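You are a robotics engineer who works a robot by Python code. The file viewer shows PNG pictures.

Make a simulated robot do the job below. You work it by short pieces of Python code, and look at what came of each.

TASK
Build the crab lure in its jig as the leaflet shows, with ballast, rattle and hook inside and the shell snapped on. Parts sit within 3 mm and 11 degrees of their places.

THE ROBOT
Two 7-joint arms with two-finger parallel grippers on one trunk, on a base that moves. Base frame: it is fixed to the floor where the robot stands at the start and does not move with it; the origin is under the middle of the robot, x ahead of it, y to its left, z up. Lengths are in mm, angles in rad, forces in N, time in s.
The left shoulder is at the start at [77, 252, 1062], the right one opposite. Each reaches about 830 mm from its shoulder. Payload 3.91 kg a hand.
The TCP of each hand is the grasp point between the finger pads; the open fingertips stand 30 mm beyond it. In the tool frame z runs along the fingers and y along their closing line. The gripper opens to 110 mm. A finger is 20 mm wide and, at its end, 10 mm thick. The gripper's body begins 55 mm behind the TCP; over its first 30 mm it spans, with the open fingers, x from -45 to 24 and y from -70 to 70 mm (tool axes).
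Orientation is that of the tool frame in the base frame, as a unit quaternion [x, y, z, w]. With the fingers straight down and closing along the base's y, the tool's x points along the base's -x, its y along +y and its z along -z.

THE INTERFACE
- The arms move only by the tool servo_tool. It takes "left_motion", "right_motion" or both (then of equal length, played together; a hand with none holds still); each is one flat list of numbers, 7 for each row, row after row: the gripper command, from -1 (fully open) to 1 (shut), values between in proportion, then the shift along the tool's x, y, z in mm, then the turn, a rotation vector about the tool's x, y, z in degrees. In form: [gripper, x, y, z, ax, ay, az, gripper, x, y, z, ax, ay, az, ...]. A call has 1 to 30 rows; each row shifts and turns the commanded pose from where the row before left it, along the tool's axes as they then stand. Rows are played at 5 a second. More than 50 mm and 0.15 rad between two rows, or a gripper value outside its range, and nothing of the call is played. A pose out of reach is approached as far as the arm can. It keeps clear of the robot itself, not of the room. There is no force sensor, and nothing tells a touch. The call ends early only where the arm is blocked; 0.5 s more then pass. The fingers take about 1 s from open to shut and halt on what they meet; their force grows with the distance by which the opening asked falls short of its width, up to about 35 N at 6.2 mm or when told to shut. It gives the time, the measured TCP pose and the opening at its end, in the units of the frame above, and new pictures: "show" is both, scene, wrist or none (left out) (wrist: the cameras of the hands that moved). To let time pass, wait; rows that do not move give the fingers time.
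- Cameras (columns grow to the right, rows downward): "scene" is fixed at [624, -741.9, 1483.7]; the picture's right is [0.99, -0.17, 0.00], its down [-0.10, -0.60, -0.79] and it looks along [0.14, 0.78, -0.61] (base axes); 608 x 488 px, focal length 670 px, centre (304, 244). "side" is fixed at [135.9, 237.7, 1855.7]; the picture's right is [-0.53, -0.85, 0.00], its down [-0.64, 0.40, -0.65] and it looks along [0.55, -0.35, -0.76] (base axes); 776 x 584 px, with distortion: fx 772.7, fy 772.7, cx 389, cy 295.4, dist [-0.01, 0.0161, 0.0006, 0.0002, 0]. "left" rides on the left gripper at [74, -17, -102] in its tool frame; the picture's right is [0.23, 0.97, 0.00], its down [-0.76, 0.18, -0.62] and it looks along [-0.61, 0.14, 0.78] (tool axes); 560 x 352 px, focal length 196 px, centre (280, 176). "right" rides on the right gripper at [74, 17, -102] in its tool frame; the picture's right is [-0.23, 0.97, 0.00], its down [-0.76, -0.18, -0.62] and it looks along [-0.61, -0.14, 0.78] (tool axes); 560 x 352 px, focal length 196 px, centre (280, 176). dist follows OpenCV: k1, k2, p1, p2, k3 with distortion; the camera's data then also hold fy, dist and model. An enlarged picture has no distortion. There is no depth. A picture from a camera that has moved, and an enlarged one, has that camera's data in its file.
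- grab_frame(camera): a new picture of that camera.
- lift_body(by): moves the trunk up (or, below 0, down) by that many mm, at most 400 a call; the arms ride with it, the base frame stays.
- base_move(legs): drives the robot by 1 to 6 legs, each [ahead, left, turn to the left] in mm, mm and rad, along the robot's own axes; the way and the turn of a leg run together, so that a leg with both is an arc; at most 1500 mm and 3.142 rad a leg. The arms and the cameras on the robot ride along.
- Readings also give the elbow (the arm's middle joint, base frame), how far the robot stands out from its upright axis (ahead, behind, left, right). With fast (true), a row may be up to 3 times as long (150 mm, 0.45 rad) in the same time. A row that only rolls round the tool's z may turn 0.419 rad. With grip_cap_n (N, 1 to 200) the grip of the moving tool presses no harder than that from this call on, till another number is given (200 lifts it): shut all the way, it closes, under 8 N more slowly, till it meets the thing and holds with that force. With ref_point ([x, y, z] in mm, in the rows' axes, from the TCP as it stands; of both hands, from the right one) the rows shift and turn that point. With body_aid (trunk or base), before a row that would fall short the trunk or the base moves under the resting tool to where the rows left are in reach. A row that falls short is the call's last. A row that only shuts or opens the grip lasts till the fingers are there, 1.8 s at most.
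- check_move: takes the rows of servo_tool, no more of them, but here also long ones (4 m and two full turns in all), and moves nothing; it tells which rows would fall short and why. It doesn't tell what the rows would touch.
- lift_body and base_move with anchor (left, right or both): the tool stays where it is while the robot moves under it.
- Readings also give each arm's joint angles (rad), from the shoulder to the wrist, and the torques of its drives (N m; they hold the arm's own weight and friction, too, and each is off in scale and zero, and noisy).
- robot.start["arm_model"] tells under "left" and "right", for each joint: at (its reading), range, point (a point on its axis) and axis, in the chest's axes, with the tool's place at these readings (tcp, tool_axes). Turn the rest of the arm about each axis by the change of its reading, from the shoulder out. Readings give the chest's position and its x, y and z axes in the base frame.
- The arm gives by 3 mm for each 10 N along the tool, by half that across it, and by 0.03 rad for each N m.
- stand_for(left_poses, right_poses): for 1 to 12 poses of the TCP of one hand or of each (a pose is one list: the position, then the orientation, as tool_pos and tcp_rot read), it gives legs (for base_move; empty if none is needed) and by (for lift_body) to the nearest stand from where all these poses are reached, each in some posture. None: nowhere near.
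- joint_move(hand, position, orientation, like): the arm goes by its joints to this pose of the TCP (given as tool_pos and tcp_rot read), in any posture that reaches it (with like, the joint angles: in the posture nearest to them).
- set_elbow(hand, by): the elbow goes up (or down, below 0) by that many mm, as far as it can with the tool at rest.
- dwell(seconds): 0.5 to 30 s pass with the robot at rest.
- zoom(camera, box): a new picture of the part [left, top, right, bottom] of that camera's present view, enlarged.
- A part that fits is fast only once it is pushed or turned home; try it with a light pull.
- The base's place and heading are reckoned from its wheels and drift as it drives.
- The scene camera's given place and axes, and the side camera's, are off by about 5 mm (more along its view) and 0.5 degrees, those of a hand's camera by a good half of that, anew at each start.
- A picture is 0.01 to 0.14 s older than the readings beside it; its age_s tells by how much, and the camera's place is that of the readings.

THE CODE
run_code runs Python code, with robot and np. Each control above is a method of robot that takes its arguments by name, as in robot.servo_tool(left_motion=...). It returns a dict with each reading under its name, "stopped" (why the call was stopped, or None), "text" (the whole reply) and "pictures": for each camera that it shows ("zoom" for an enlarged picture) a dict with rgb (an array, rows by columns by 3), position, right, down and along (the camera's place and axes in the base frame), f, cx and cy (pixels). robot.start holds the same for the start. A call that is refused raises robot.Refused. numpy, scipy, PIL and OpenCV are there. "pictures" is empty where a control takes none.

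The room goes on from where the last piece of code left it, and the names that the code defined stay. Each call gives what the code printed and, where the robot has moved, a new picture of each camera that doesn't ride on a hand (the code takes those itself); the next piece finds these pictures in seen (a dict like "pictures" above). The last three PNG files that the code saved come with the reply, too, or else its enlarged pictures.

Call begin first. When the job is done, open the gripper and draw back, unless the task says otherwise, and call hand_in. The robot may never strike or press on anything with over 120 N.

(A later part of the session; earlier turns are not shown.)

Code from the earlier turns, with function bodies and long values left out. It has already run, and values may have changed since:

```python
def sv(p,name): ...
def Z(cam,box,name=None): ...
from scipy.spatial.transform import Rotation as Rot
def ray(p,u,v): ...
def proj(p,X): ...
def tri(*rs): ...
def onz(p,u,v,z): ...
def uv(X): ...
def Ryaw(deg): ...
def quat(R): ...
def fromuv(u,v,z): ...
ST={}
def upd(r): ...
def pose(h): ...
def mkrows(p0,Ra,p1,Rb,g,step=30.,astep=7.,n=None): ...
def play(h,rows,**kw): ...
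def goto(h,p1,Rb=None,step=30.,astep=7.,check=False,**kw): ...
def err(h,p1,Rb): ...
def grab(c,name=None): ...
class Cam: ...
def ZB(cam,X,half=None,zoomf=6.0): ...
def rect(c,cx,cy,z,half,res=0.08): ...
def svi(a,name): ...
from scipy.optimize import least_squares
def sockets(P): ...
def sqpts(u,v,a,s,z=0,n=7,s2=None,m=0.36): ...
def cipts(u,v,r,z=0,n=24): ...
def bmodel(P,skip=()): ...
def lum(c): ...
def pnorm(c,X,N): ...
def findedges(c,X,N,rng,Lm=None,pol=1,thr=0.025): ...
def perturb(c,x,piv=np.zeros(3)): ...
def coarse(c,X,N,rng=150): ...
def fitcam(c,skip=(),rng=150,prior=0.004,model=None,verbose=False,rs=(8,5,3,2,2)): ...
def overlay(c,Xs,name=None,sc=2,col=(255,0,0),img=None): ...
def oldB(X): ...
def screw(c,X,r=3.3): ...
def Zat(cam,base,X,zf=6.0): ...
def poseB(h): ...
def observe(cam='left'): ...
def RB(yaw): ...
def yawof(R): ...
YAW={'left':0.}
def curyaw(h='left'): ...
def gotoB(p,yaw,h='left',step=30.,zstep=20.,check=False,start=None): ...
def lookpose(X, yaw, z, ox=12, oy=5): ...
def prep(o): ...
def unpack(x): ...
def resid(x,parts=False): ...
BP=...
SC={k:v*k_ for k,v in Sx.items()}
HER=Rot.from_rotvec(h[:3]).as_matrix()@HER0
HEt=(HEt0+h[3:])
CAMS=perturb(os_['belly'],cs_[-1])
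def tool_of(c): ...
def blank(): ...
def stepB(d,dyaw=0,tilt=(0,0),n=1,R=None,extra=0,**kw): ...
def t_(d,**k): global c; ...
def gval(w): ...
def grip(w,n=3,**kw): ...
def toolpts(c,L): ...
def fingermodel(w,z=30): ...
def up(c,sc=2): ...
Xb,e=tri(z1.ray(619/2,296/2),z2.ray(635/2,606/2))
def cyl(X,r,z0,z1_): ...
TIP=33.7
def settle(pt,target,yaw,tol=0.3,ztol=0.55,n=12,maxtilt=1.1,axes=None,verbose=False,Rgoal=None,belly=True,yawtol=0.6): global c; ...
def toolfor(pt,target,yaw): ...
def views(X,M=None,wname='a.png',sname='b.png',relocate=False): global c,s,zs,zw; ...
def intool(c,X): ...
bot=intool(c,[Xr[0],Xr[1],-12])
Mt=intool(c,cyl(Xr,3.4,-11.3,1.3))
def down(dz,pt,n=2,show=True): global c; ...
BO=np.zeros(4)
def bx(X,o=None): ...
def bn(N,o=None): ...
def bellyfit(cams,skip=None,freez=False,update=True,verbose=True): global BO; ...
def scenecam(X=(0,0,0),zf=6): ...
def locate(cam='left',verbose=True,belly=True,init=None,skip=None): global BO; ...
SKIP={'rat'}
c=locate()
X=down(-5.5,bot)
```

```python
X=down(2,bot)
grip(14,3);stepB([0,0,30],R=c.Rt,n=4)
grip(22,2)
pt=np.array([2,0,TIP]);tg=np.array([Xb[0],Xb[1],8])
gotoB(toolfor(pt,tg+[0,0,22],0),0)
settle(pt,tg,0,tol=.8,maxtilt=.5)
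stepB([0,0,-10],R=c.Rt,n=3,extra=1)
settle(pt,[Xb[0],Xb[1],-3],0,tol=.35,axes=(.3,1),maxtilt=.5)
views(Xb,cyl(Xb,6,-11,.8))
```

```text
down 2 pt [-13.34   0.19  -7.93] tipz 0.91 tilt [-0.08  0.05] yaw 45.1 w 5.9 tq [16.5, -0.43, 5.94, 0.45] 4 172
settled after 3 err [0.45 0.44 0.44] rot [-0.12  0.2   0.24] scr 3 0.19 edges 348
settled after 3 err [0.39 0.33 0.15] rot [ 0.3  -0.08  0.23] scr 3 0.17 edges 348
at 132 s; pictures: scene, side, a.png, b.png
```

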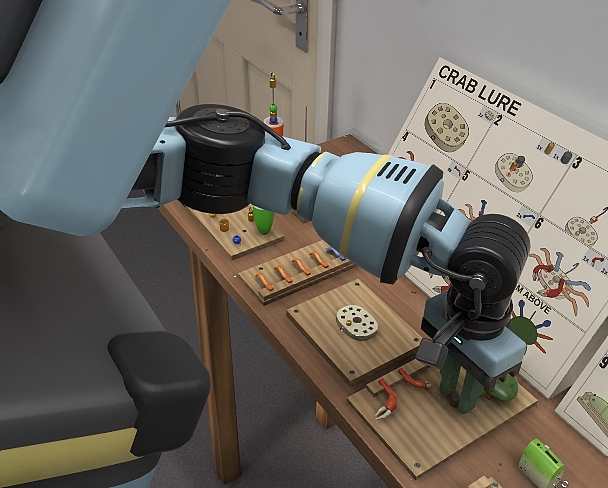

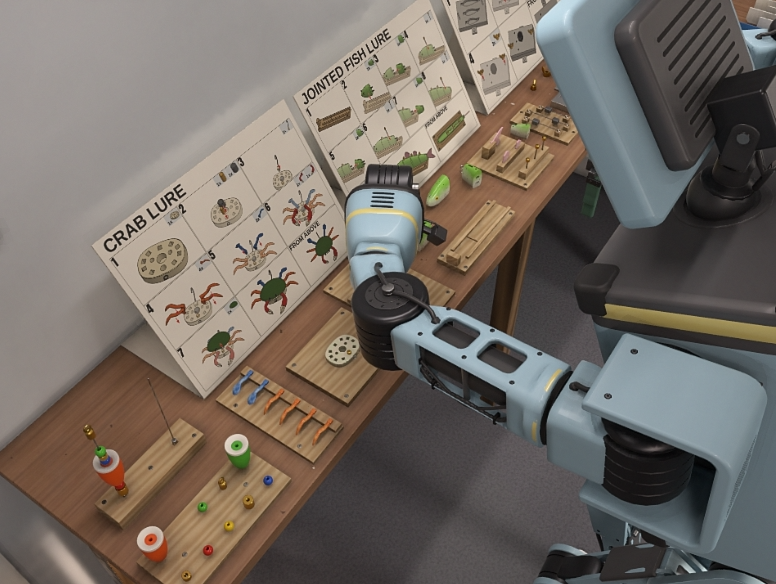

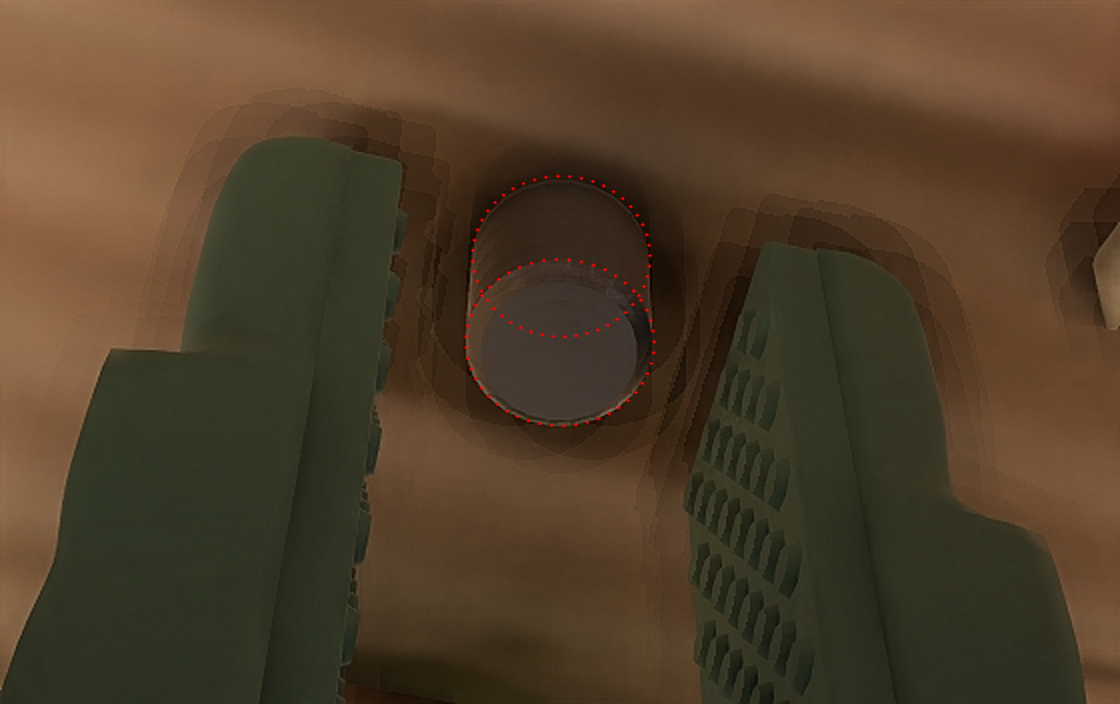

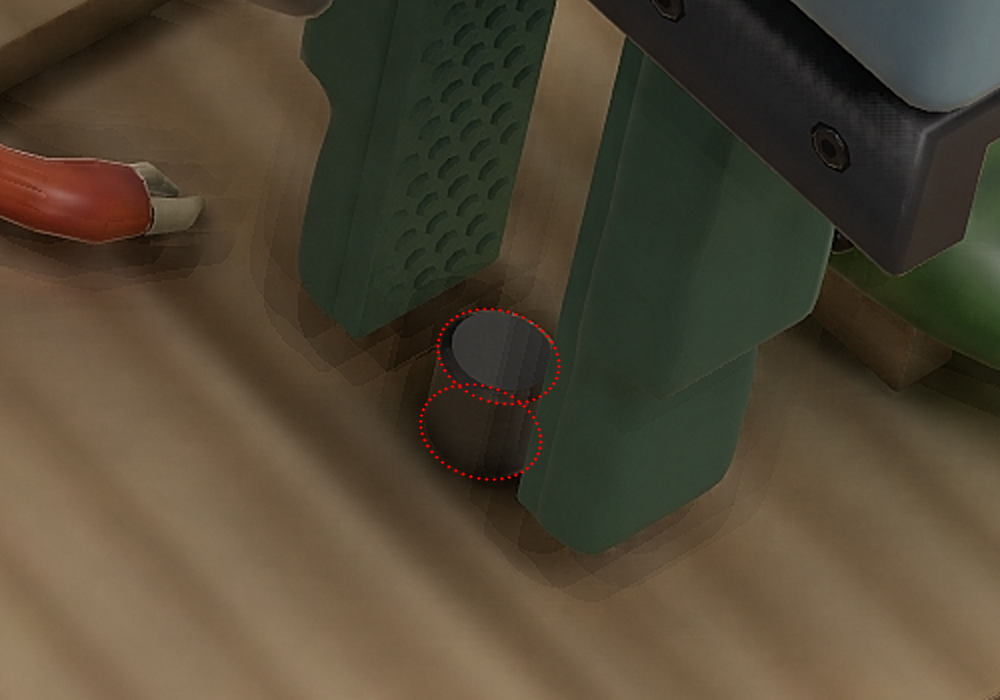

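```python
print(grip(15,2));print(grip(0,4,grip_cap_n=15))
c=locate();bot=intool(c,[Xb[0],Xb[1],-12]);Mt=intool(c,cyl(Xb,6,-11,.8));print(bot)
Mt[:,1]-=bot[1]*.8;bot[1]*=.2
stepB([0,0,40],R=c.Rt,n=4)
gotoB(toolfor(bot,[0,0,28],0),0)
gotoB(toolfor(bot,[0,0,12],0),0)
c=locate()
settle(bot,bx([0,0,2]),0,tol=.3,verbose=True)
views([0,0,3],np.vstack([toolpts(c,Mt),bx(cipts(0,0,6.44)[0])]));print(ST['left_gripper_width'],BO)
```

```text
15.0
10.8
tool [  22.95 -171.16   30.56] yaw -0.22 tilt [-0.3   0.08] | read [  23.57 -171.87   30.63] | scr 3 0.21 edges 348 BO [ 0.47  0.07 -0.15  0.  ]
[ 1.59  0.35 42.56]
tool [ 3.36  0.28 54.85] yaw 0.30 tilt [-0.33  0.05] | read [ 4.26  0.78 55.63] | scr 5 0.08 edges 215 BO [ 0.46  0.04 -0.1   0.  ]
0 e [ -1.26  -0.07 -10.29] rv [ 0.33 -0.05 -0.3 ] 5 213
1 e [-0.75  0.06  0.87] rv [ 0.3   0.01 -0.3 ] 5 175
2 e [-0.7  -0.21 -0.39] rv [-0.24 -0.82 -0.34] 5 175
3 e [-0.12  0.86 -0.3 ] rv [ 0.17 -1.1  -0.32] 5 180
4 e [-0.18 -1.03  0.5 ] rv [-0.96 -1.32 -0.32] 5 173
5 e [ 0.21  0.04 -0.24] rv [-0.12 -0.05 -0.32] 5 179
settled after 5 err [ 0.21  0.04 -0.24] rot [-0.12 -0.05 -0.32] scr 5 0.16 edges 179
10.8 [ 0.46  0.06 -0.08  0.  ]
at 142 s; pictures: scene, side, a.png, b.png
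```

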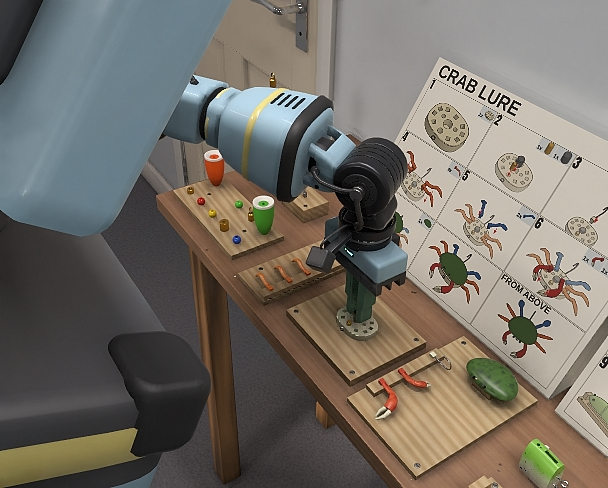

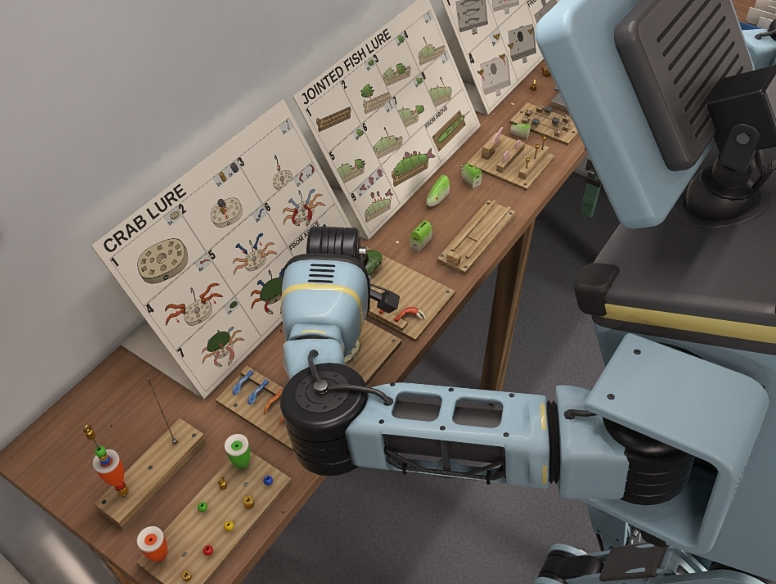

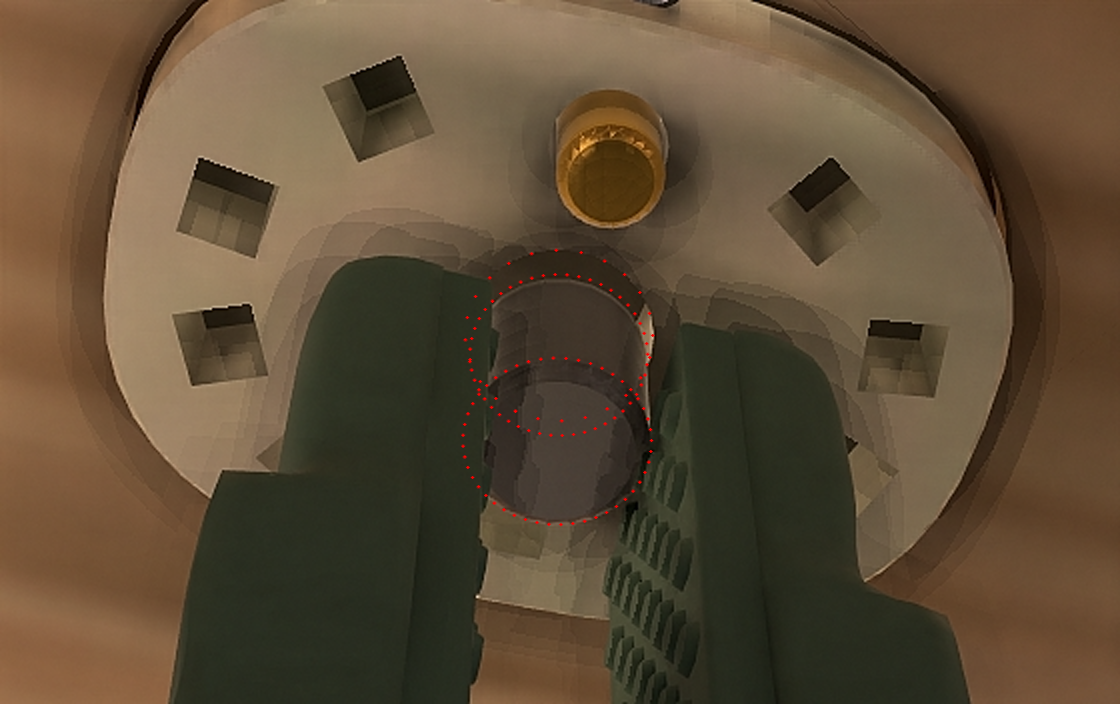

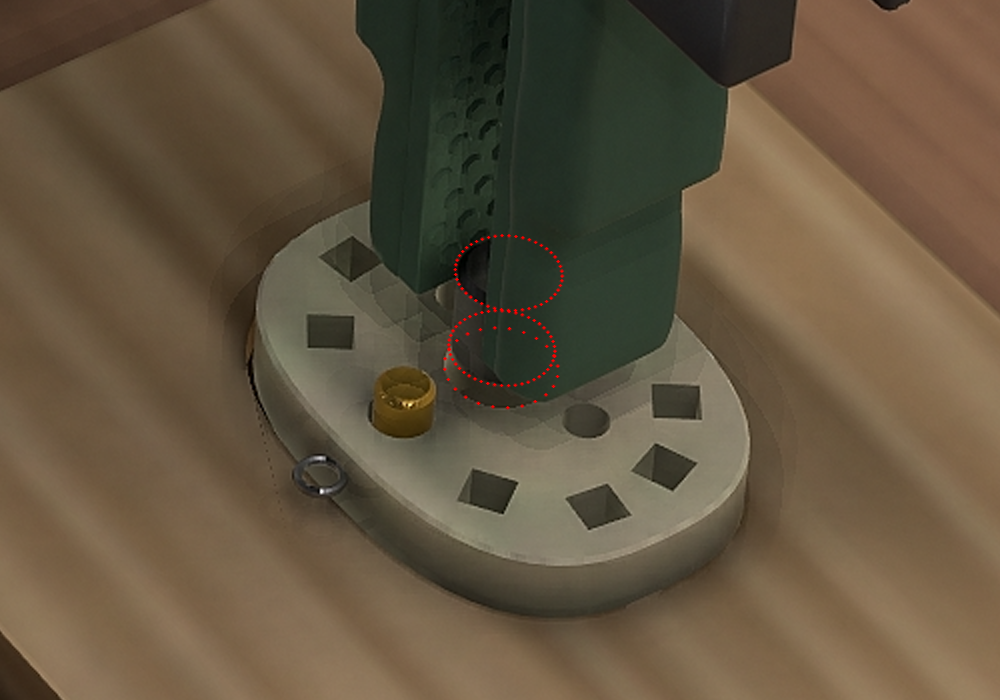

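```python
SKIP={'rat','C'}
X=down(4,bot)
if X[2]<-1.0: X=down(4,bot)
if X[2]<-5: X=down(2,bot)
if X[2]<-7: 
    X=down(3.5,bot);X=down(-5,bot);bellyfit([c.cb,scenecam()],freez=True,update=False)
views([0,0,3],np.vstack([toolpts(c,Mt)]))
```

```text
down 4 pt [ 0.95 -0.25 -0.78] tipz 8.08 tilt [0.12 0.09] yaw 0.3 w 10.8 tq [15.78, 0.45, 5.93, 0.04] 5 166
at 143 s; pictures: scene, side, a.png, b.png
```

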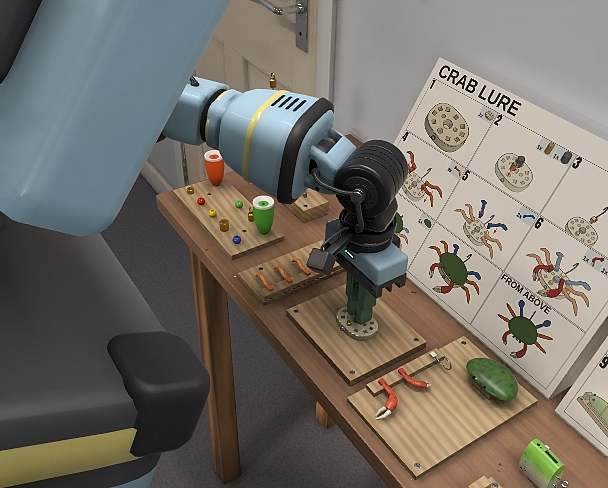

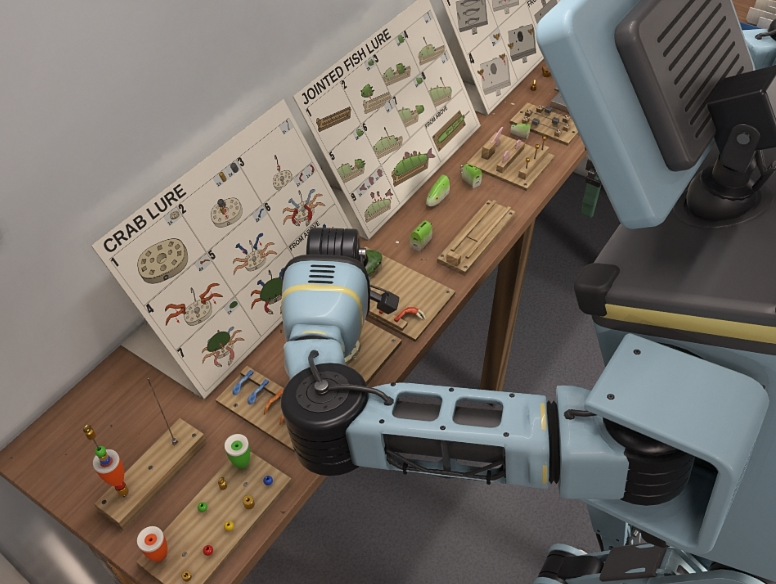

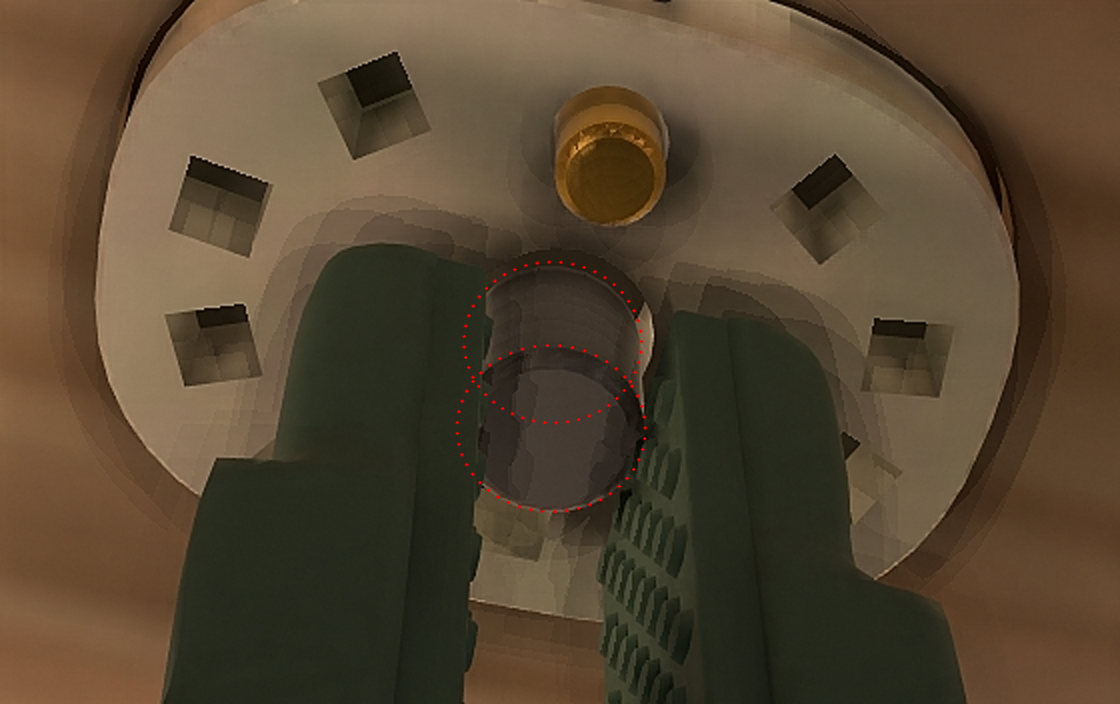

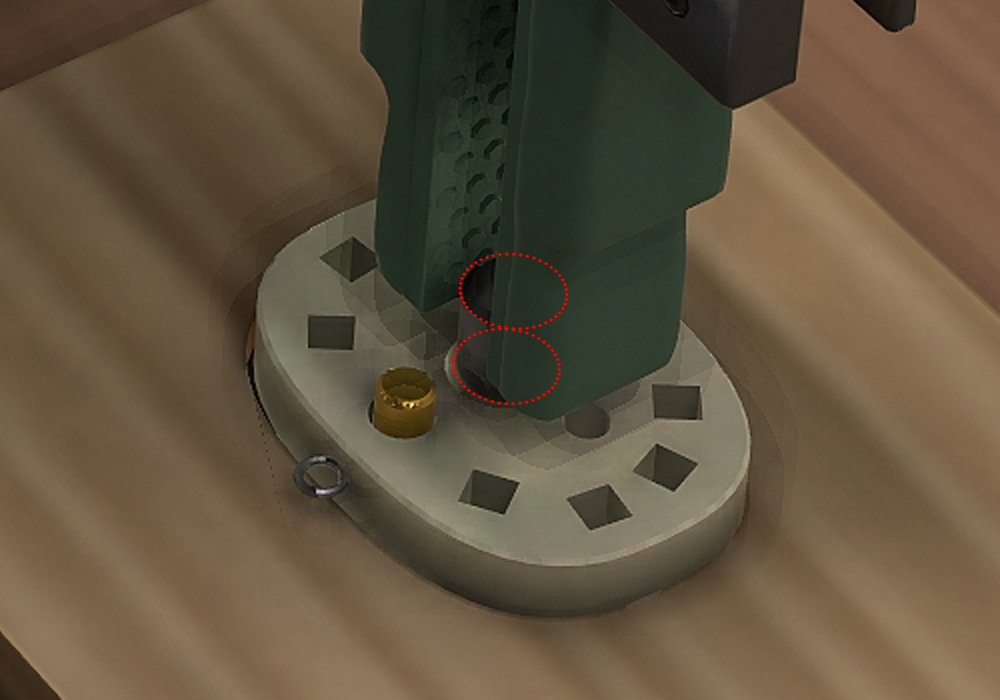

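```python
def nudge(d,pt):
    global c
    stepB(d,R=c.Rt,extra=3);c=locate(verbose=False);X=toolpts(c,pt);print('nudge',np.array(d),'pt',X,'BO',BO,'tq',ST['left_joint torques'][:4]);return X
X=nudge([-.5,.35,0],bot)
if X[2]<-1.2: X=down(4,bot)
if X[2]<-5: X=down(X[2]+8,bot)
if X[2]<-7: 
    X=down(3.5,bot);X=down(-5,bot);bellyfit([c.cb,scenecam()],freez=True,update=False)
views([0,0,3],np.vstack([toolpts(c,Mt)]))
```

```text
nudge [-0.5   0.35  0.  ] pt [ 0.8  -0.18 -2.09] BO [ 0.59 -0.07 -0.03  0.  ] tq [16.74, 0.28, 6.69, 0.06]
down 4 pt [ 0.54  0.77 -5.88] tipz 2.98 tilt [0.12 0.06] yaw 0.3 w 10.8 tq [17.13, 0.14, 6.34, -0.13] 5 157
down 2.122178970929923 pt [ 0.52  0.65 -7.84] tipz 1.02 tilt [0.09 0.09] yaw 0.3 w 10.8 tq [16.88, -0.03, 6.28, -0.22] 5 151
down 3.5 pt [ 0.55  0.62 -7.97] tipz 0.90 tilt [-0.    0.03] yaw 0.3 w 10.8 tq [14.87, -0.44, 4.99, -0.59] 5 145
down -5 pt [ 0.48  0.65 -6.59] tipz 2.27 tilt [0.12 0.07] yaw 0.3 w 10.8 tq [17.79, 0.09, 6.29, -0.58] 5 157
belly [ 0.45  0.32  0.29 -0.01] inl 318
at 148 s; pictures: scene, side, a.png, b.png
```

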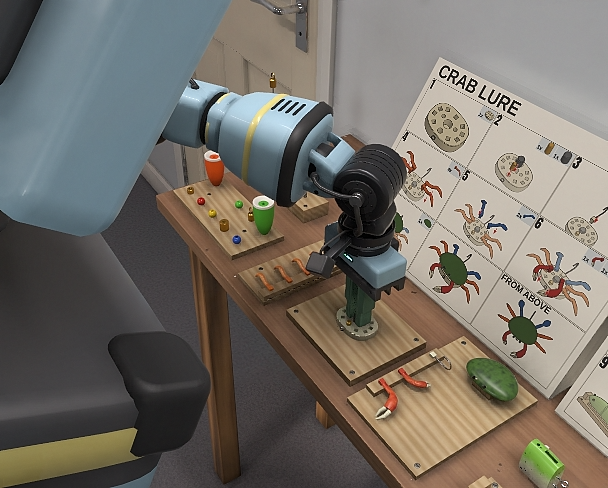

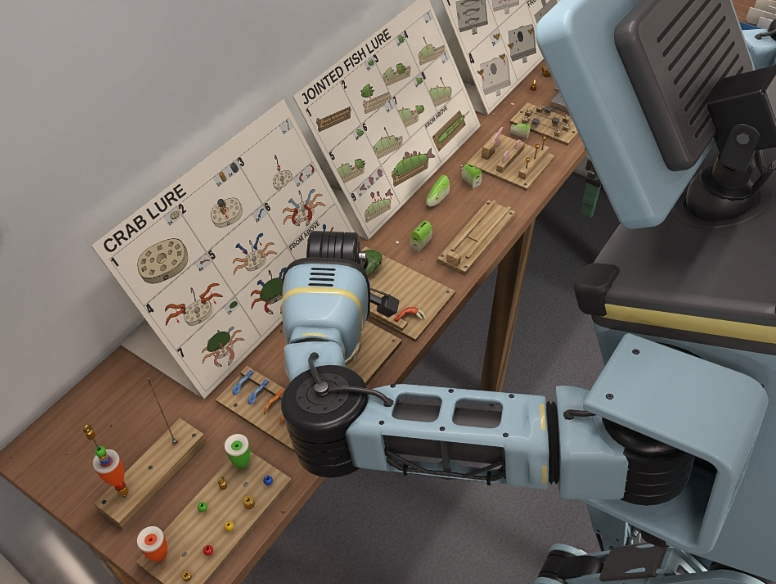

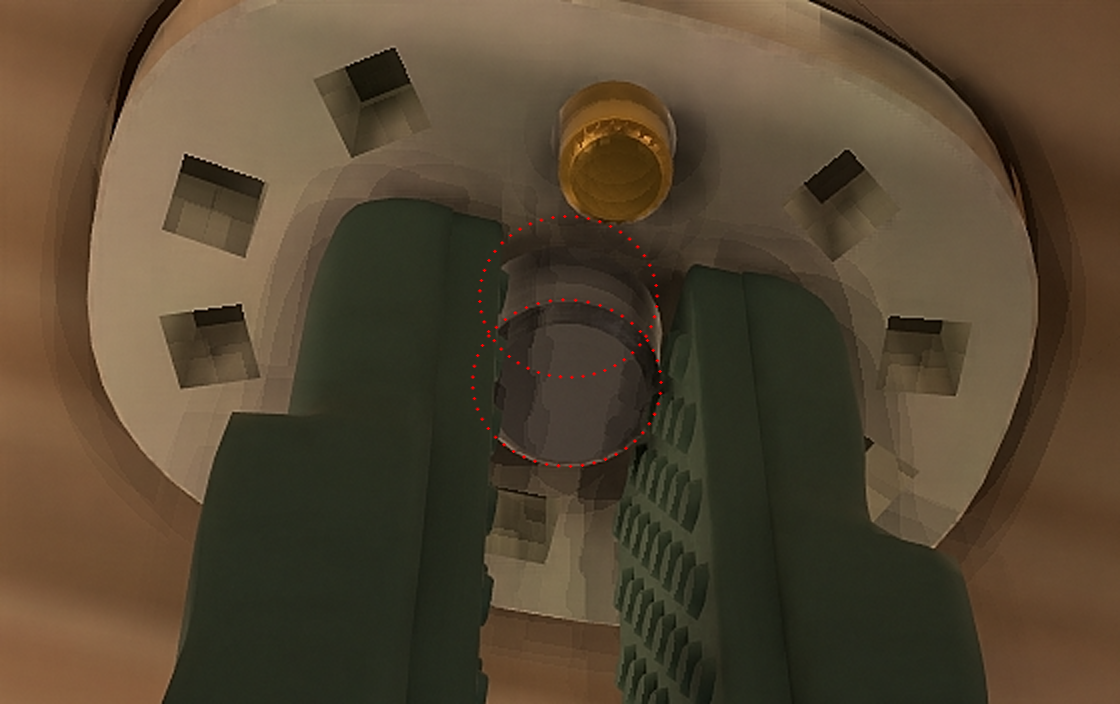

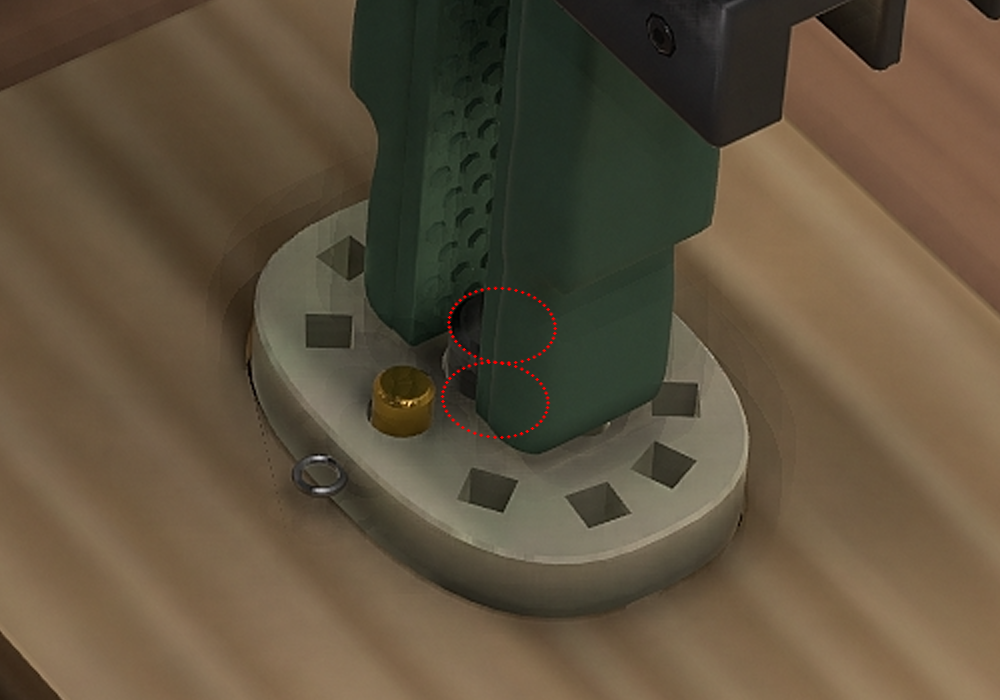

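```python
X=down(2,bot)
grip(19,3);stepB([0,0,45],R=c.Rt,n=4)
gotoB([10,-50,90],135)
gotoB([40,-104,75],270)
c=locate()
views([46,-104,0]);zh1,zh2=zw,zs
svi(c.img,'c.png')
```

```text
down 2 pt [ 0.14 -0.05 -7.95] tipz 0.92 tilt [0.09 0.04] yaw 0.3 w 10.8 tq [16.58, 0.08, 6.28, -0.08] 5 156
tool [  39.67 -106.38   73.66] yaw 269.84 tilt [ 0.31 -0.43] | read [  39.48 -105.98   73.45] | scr 4 0.13 edges 0 BO [ 0.11 -0.09  0.23  0.  ]
at 160 s; pictures: scene, side, a.png, b.png, c.png
```

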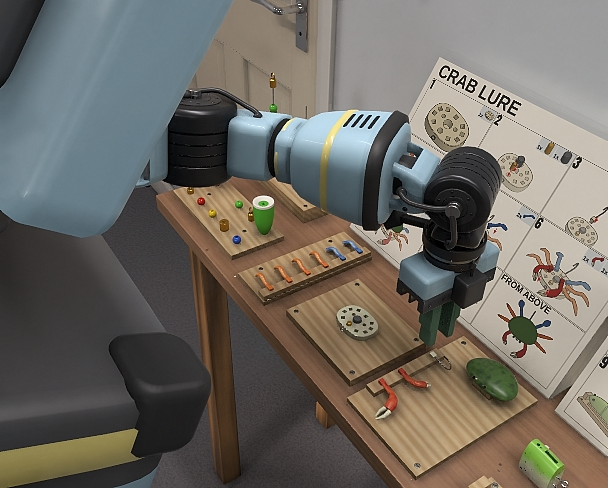

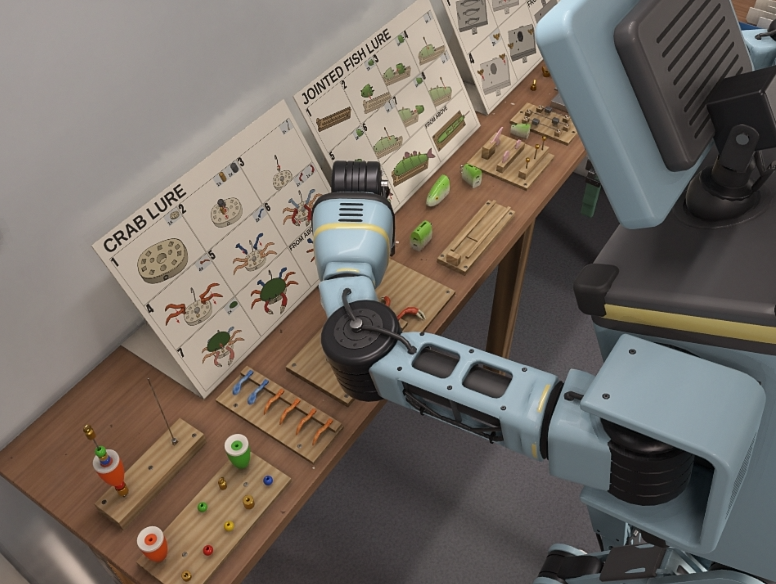

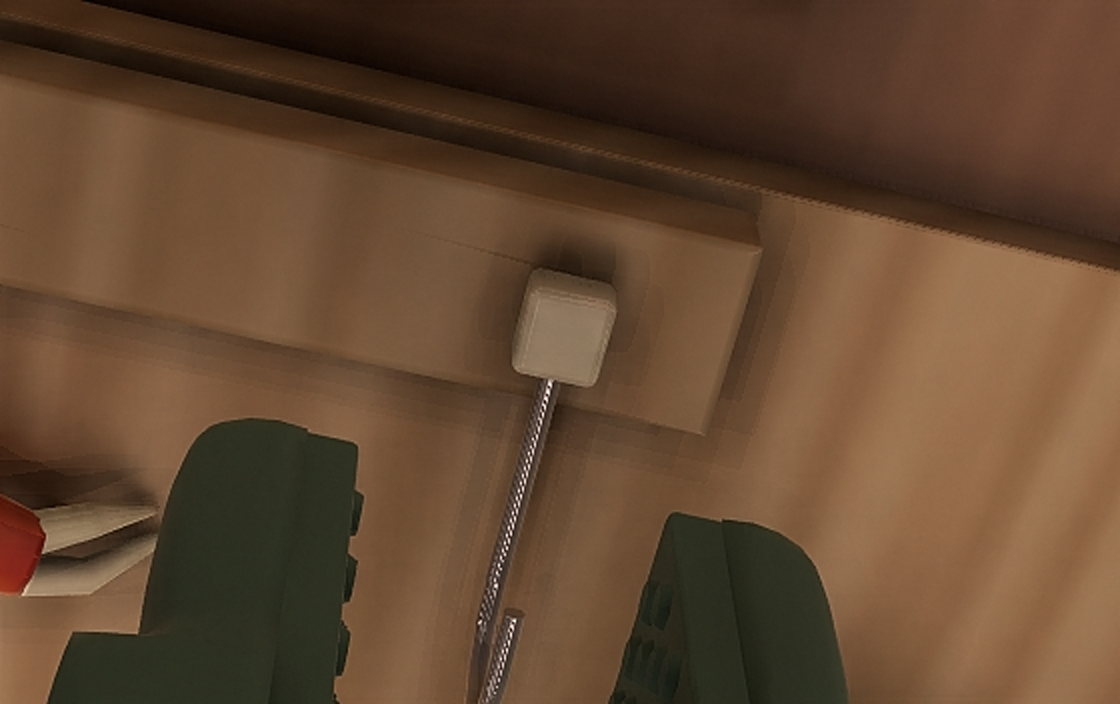

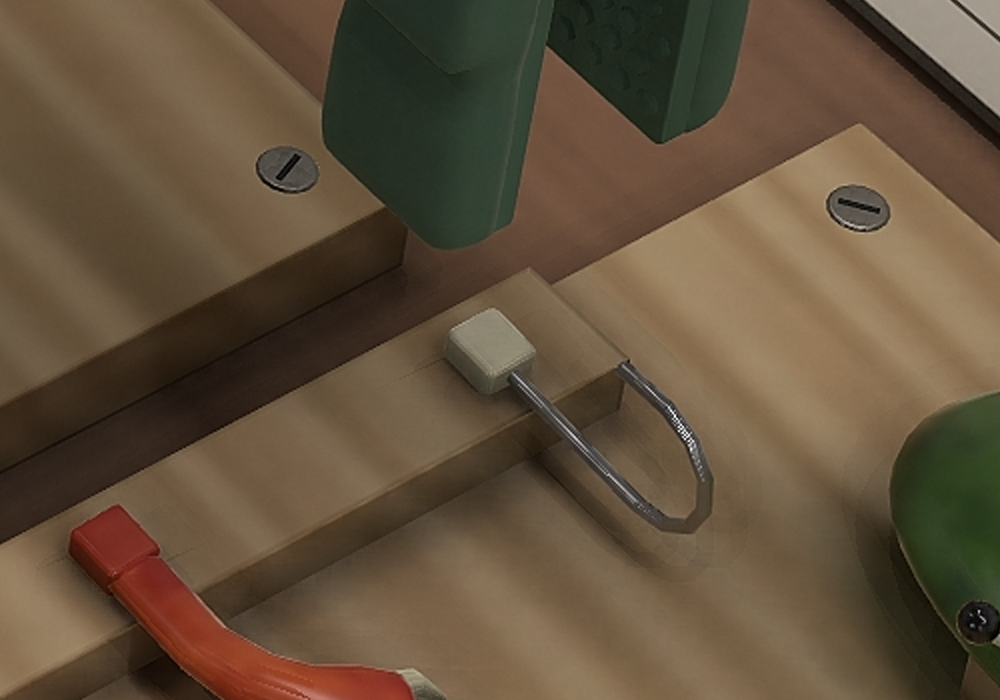

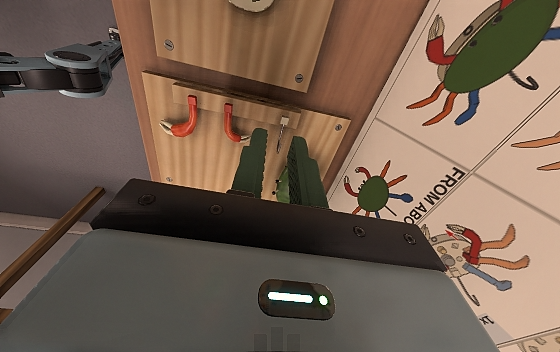

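```python
def T2(a,b,zw_=None,zs_=None):
    zw_=zw_ or zw;zs_=zs_ or zs
    X,e=tri(zw_.ray(a[0]/2,a[1]/2),zs_.ray((b[0]+108)/2,(b[1]+138)/2));print(X,e);return X
T2((563,339),(492,338));T2((759,248),(529,268));T2((706,433),(630,363));T2((515,612),(622,365))
def box(u,v,a,l,w,z0,z1_,n=12):
    X=[]
    for z in(z0,z1_): X.append(sqpts(u,v,a,l,z,n=n,s2=w,m=.5)[0])
    cs_=sqpts(u,v,a,l,0,n=2,s2=w,m=.5)[0][::2]
    for z in np.linspace(z0,z1_,6): X.append(cs_+[0,0,z])
    return np.vstack(X)
def crop(cz,X,M=None,half=70,sc=4):
    q=cz.proj(np.asarray(X,float));d=cz.copy();x0,y0=int(q[0]-half),int(q[1]-half)
    d.img=np.pad(cz.img,((300,300),(300,300),(0,0)))[y0+300:y0+300+2*half,x0+300:x0+300+2*half];d.cx-=x0;d.cy-=y0
    return overlay(d,M,None,sc,col=(0,255,255)) if M is not None else up(d,sc)
M=box(45,-102,270,7,7,-3.9,0.6)
svi(np.hstack([crop(zw,[45,-102,0],M,50,6),crop(zs,[45,-102,0],M,50,6)]),'a.png')
```

```text
[  45.87 -102.65    0.75] [0.03, 0.03]
[ 59.71 -94.    -4.08] [0.09, 0.09]
[  60.02 -110.03   -4.63] [0.01, 0.01]
[  46.04 -120.41   12.75] [0.05, 0.05]
at 160 s; pictures: a.png
```

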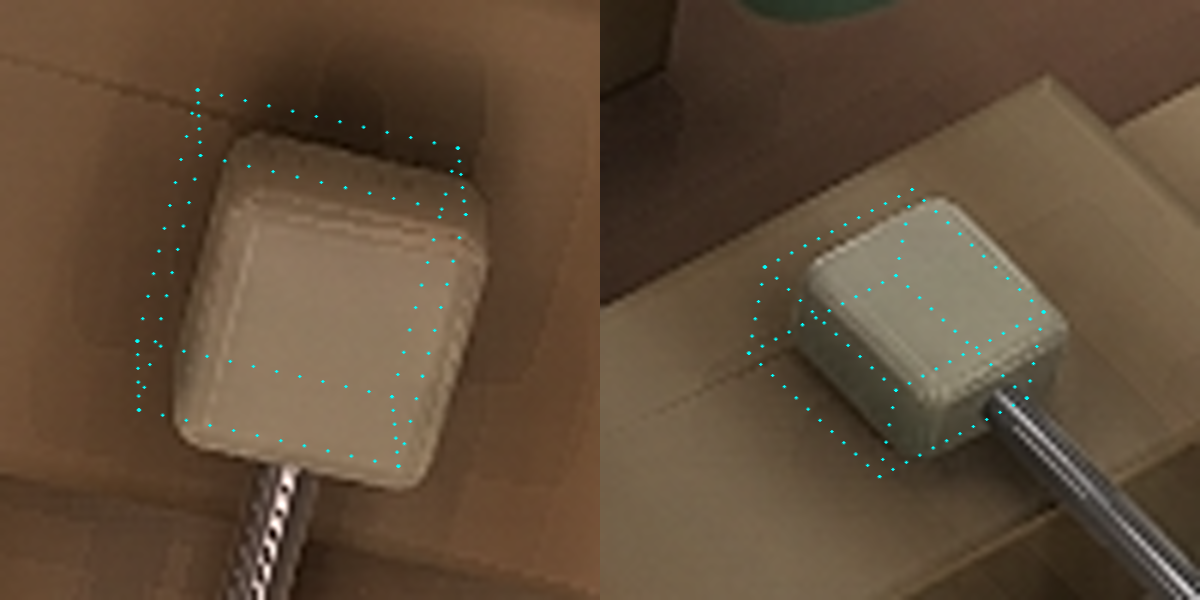

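```python
def show2(X,M=None,half=70,sc=4,name='a.png'):
    global zw,zs
    zw=Zat('left',c,np.asarray(X,float));zs=scenecam(X)
    a=np.hstack([crop(zw,X,M,half,sc),crop(zs,X,M,half,sc)])
    if name: svi(a,name)
    return a
Mh=box(45.95,-102.5,270,7.6,7,-4.2,0.8)
svi(np.hstack([crop(zw,[46,-102,0],Mh,50,6),crop(zs,[46,-102,0],Mh,50,6)]),'b.png')
grip(15,2)
pt=np.array([4,0,TIP]);hk=np.array([45.95,-102.0,-4.2])
gotoB(toolfor(pt,hk+[0,0,22],270),270)
settle(pt,hk+[0,0,9],270,tol=.7,maxtilt=.5,belly=False)
stepB([0,0,-7],R=c.Rt,n=3,extra=1)
settle(pt,hk+[0,0,1.2],270,tol=.3,axes=(.3,1),maxtilt=.5,belly=False)
show2(hk+[0,0,3],Mh,100,3)
```

```text
settled after 2 err [ 0.45 -0.15 -0.13] rot [ 0.01 -0.04  0.02] scr 3 0.07 edges 0
settled after 5 err [ 0.   -0.42 -0.13] rot [-0.78  0.48  0.01] scr 3 0.07 edges 0
at 169 s; pictures: scene, side, b.png, a.png
```

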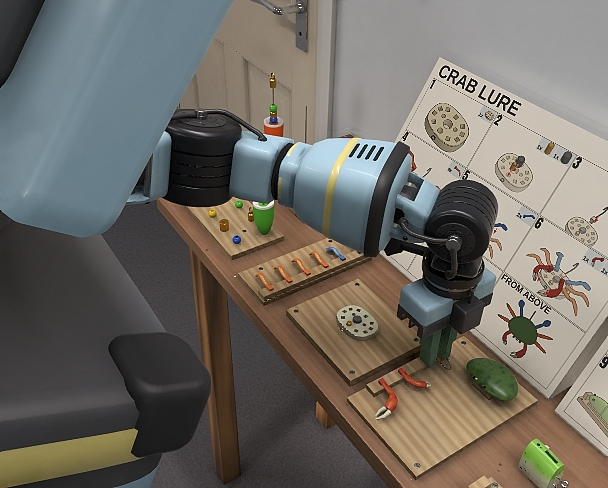

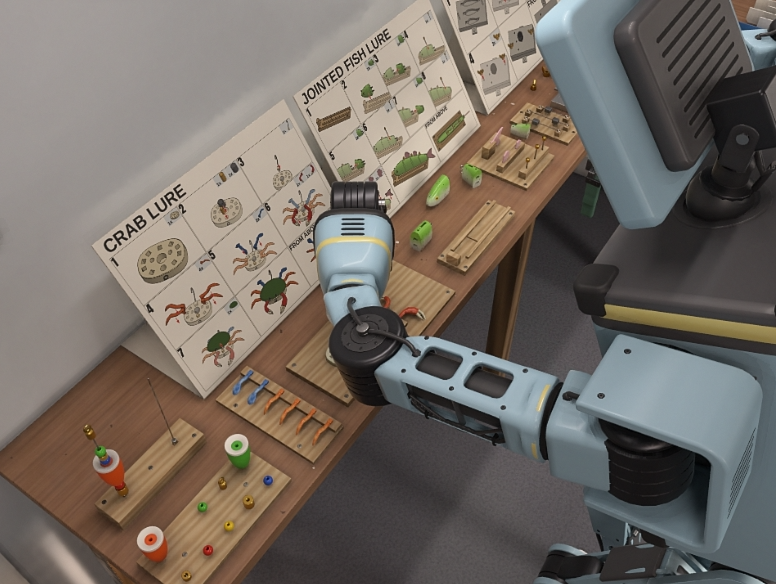

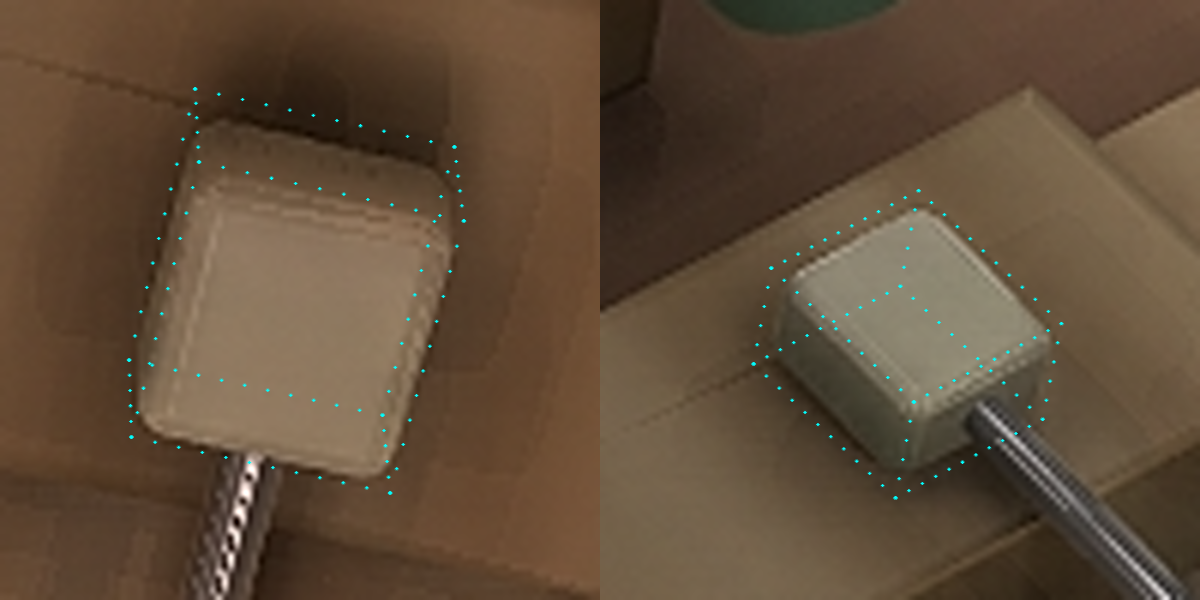

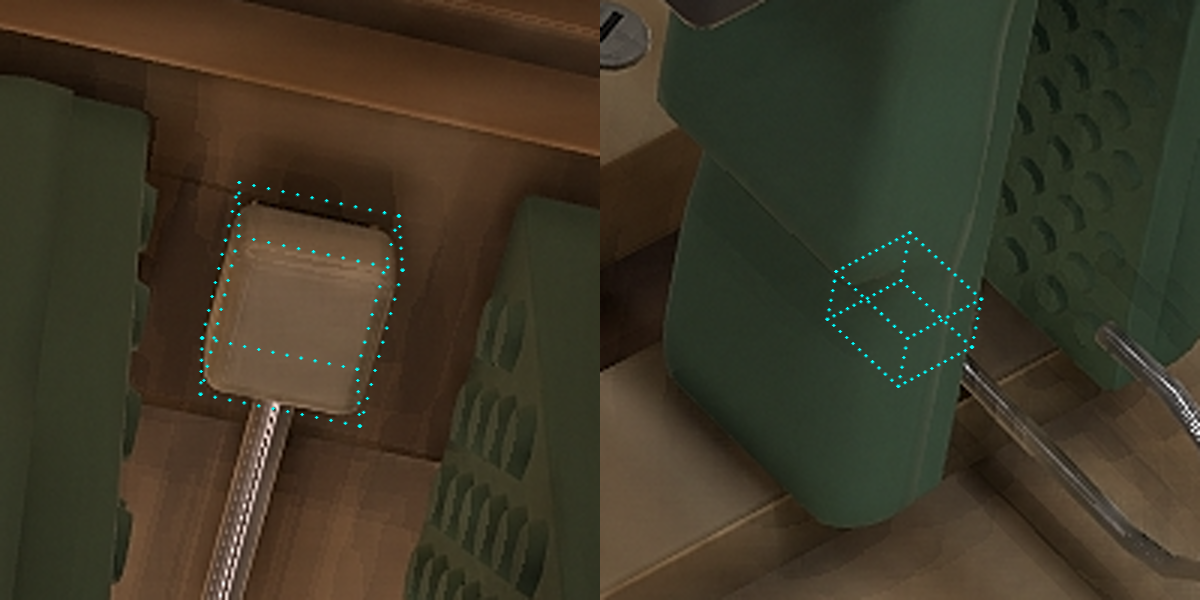

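```python
print(grip(10,2));print(grip(0,4,grip_cap_n=20))
cg=c=locate(belly=False);a1=show2(hk+[0,0,3],Mh,100,3,None)
Mt=intool(c,Mh)
stepB([0,0,6],R=c.Rt,n=3,extra=1);c=locate(belly=False)
stepB([0,0,14],R=c.Rt,n=3,extra=2);c=locate(belly=False);print(ST['left_gripper_width'])
svi(a1,'a.png')
views(hk+[0,0,8],toolpts(c,Mt),'b.png','c.png')
```

```text
9.4
5.9
tool [  45.76 -106.12   30.84] yaw 270.00 tilt [ 0.78 -0.51] | read [  46.3  -107.51   30.95] | scr 3 0.08 edges 0 BO [ 0.11 -0.09  0.23  0.  ]
tool [  45.61 -106.04   36.17] yaw 269.99 tilt [ 0.71 -0.5 ] | read [  46.25 -105.63   35.65] | scr 3 0.14 edges 0 BO [ 0.11 -0.09  0.23  0.  ]
tool [  44.94 -106.8    51.14] yaw 270.01 tilt [ 0.65 -0.51] | read [  44.91 -107.24   51.35] | scr 3 0.09 edges 0 BO [ 0.11 -0.09  0.23  0.  ]
5.9
at 173 s; pictures: scene, side, a.png, b.png, c.png
```

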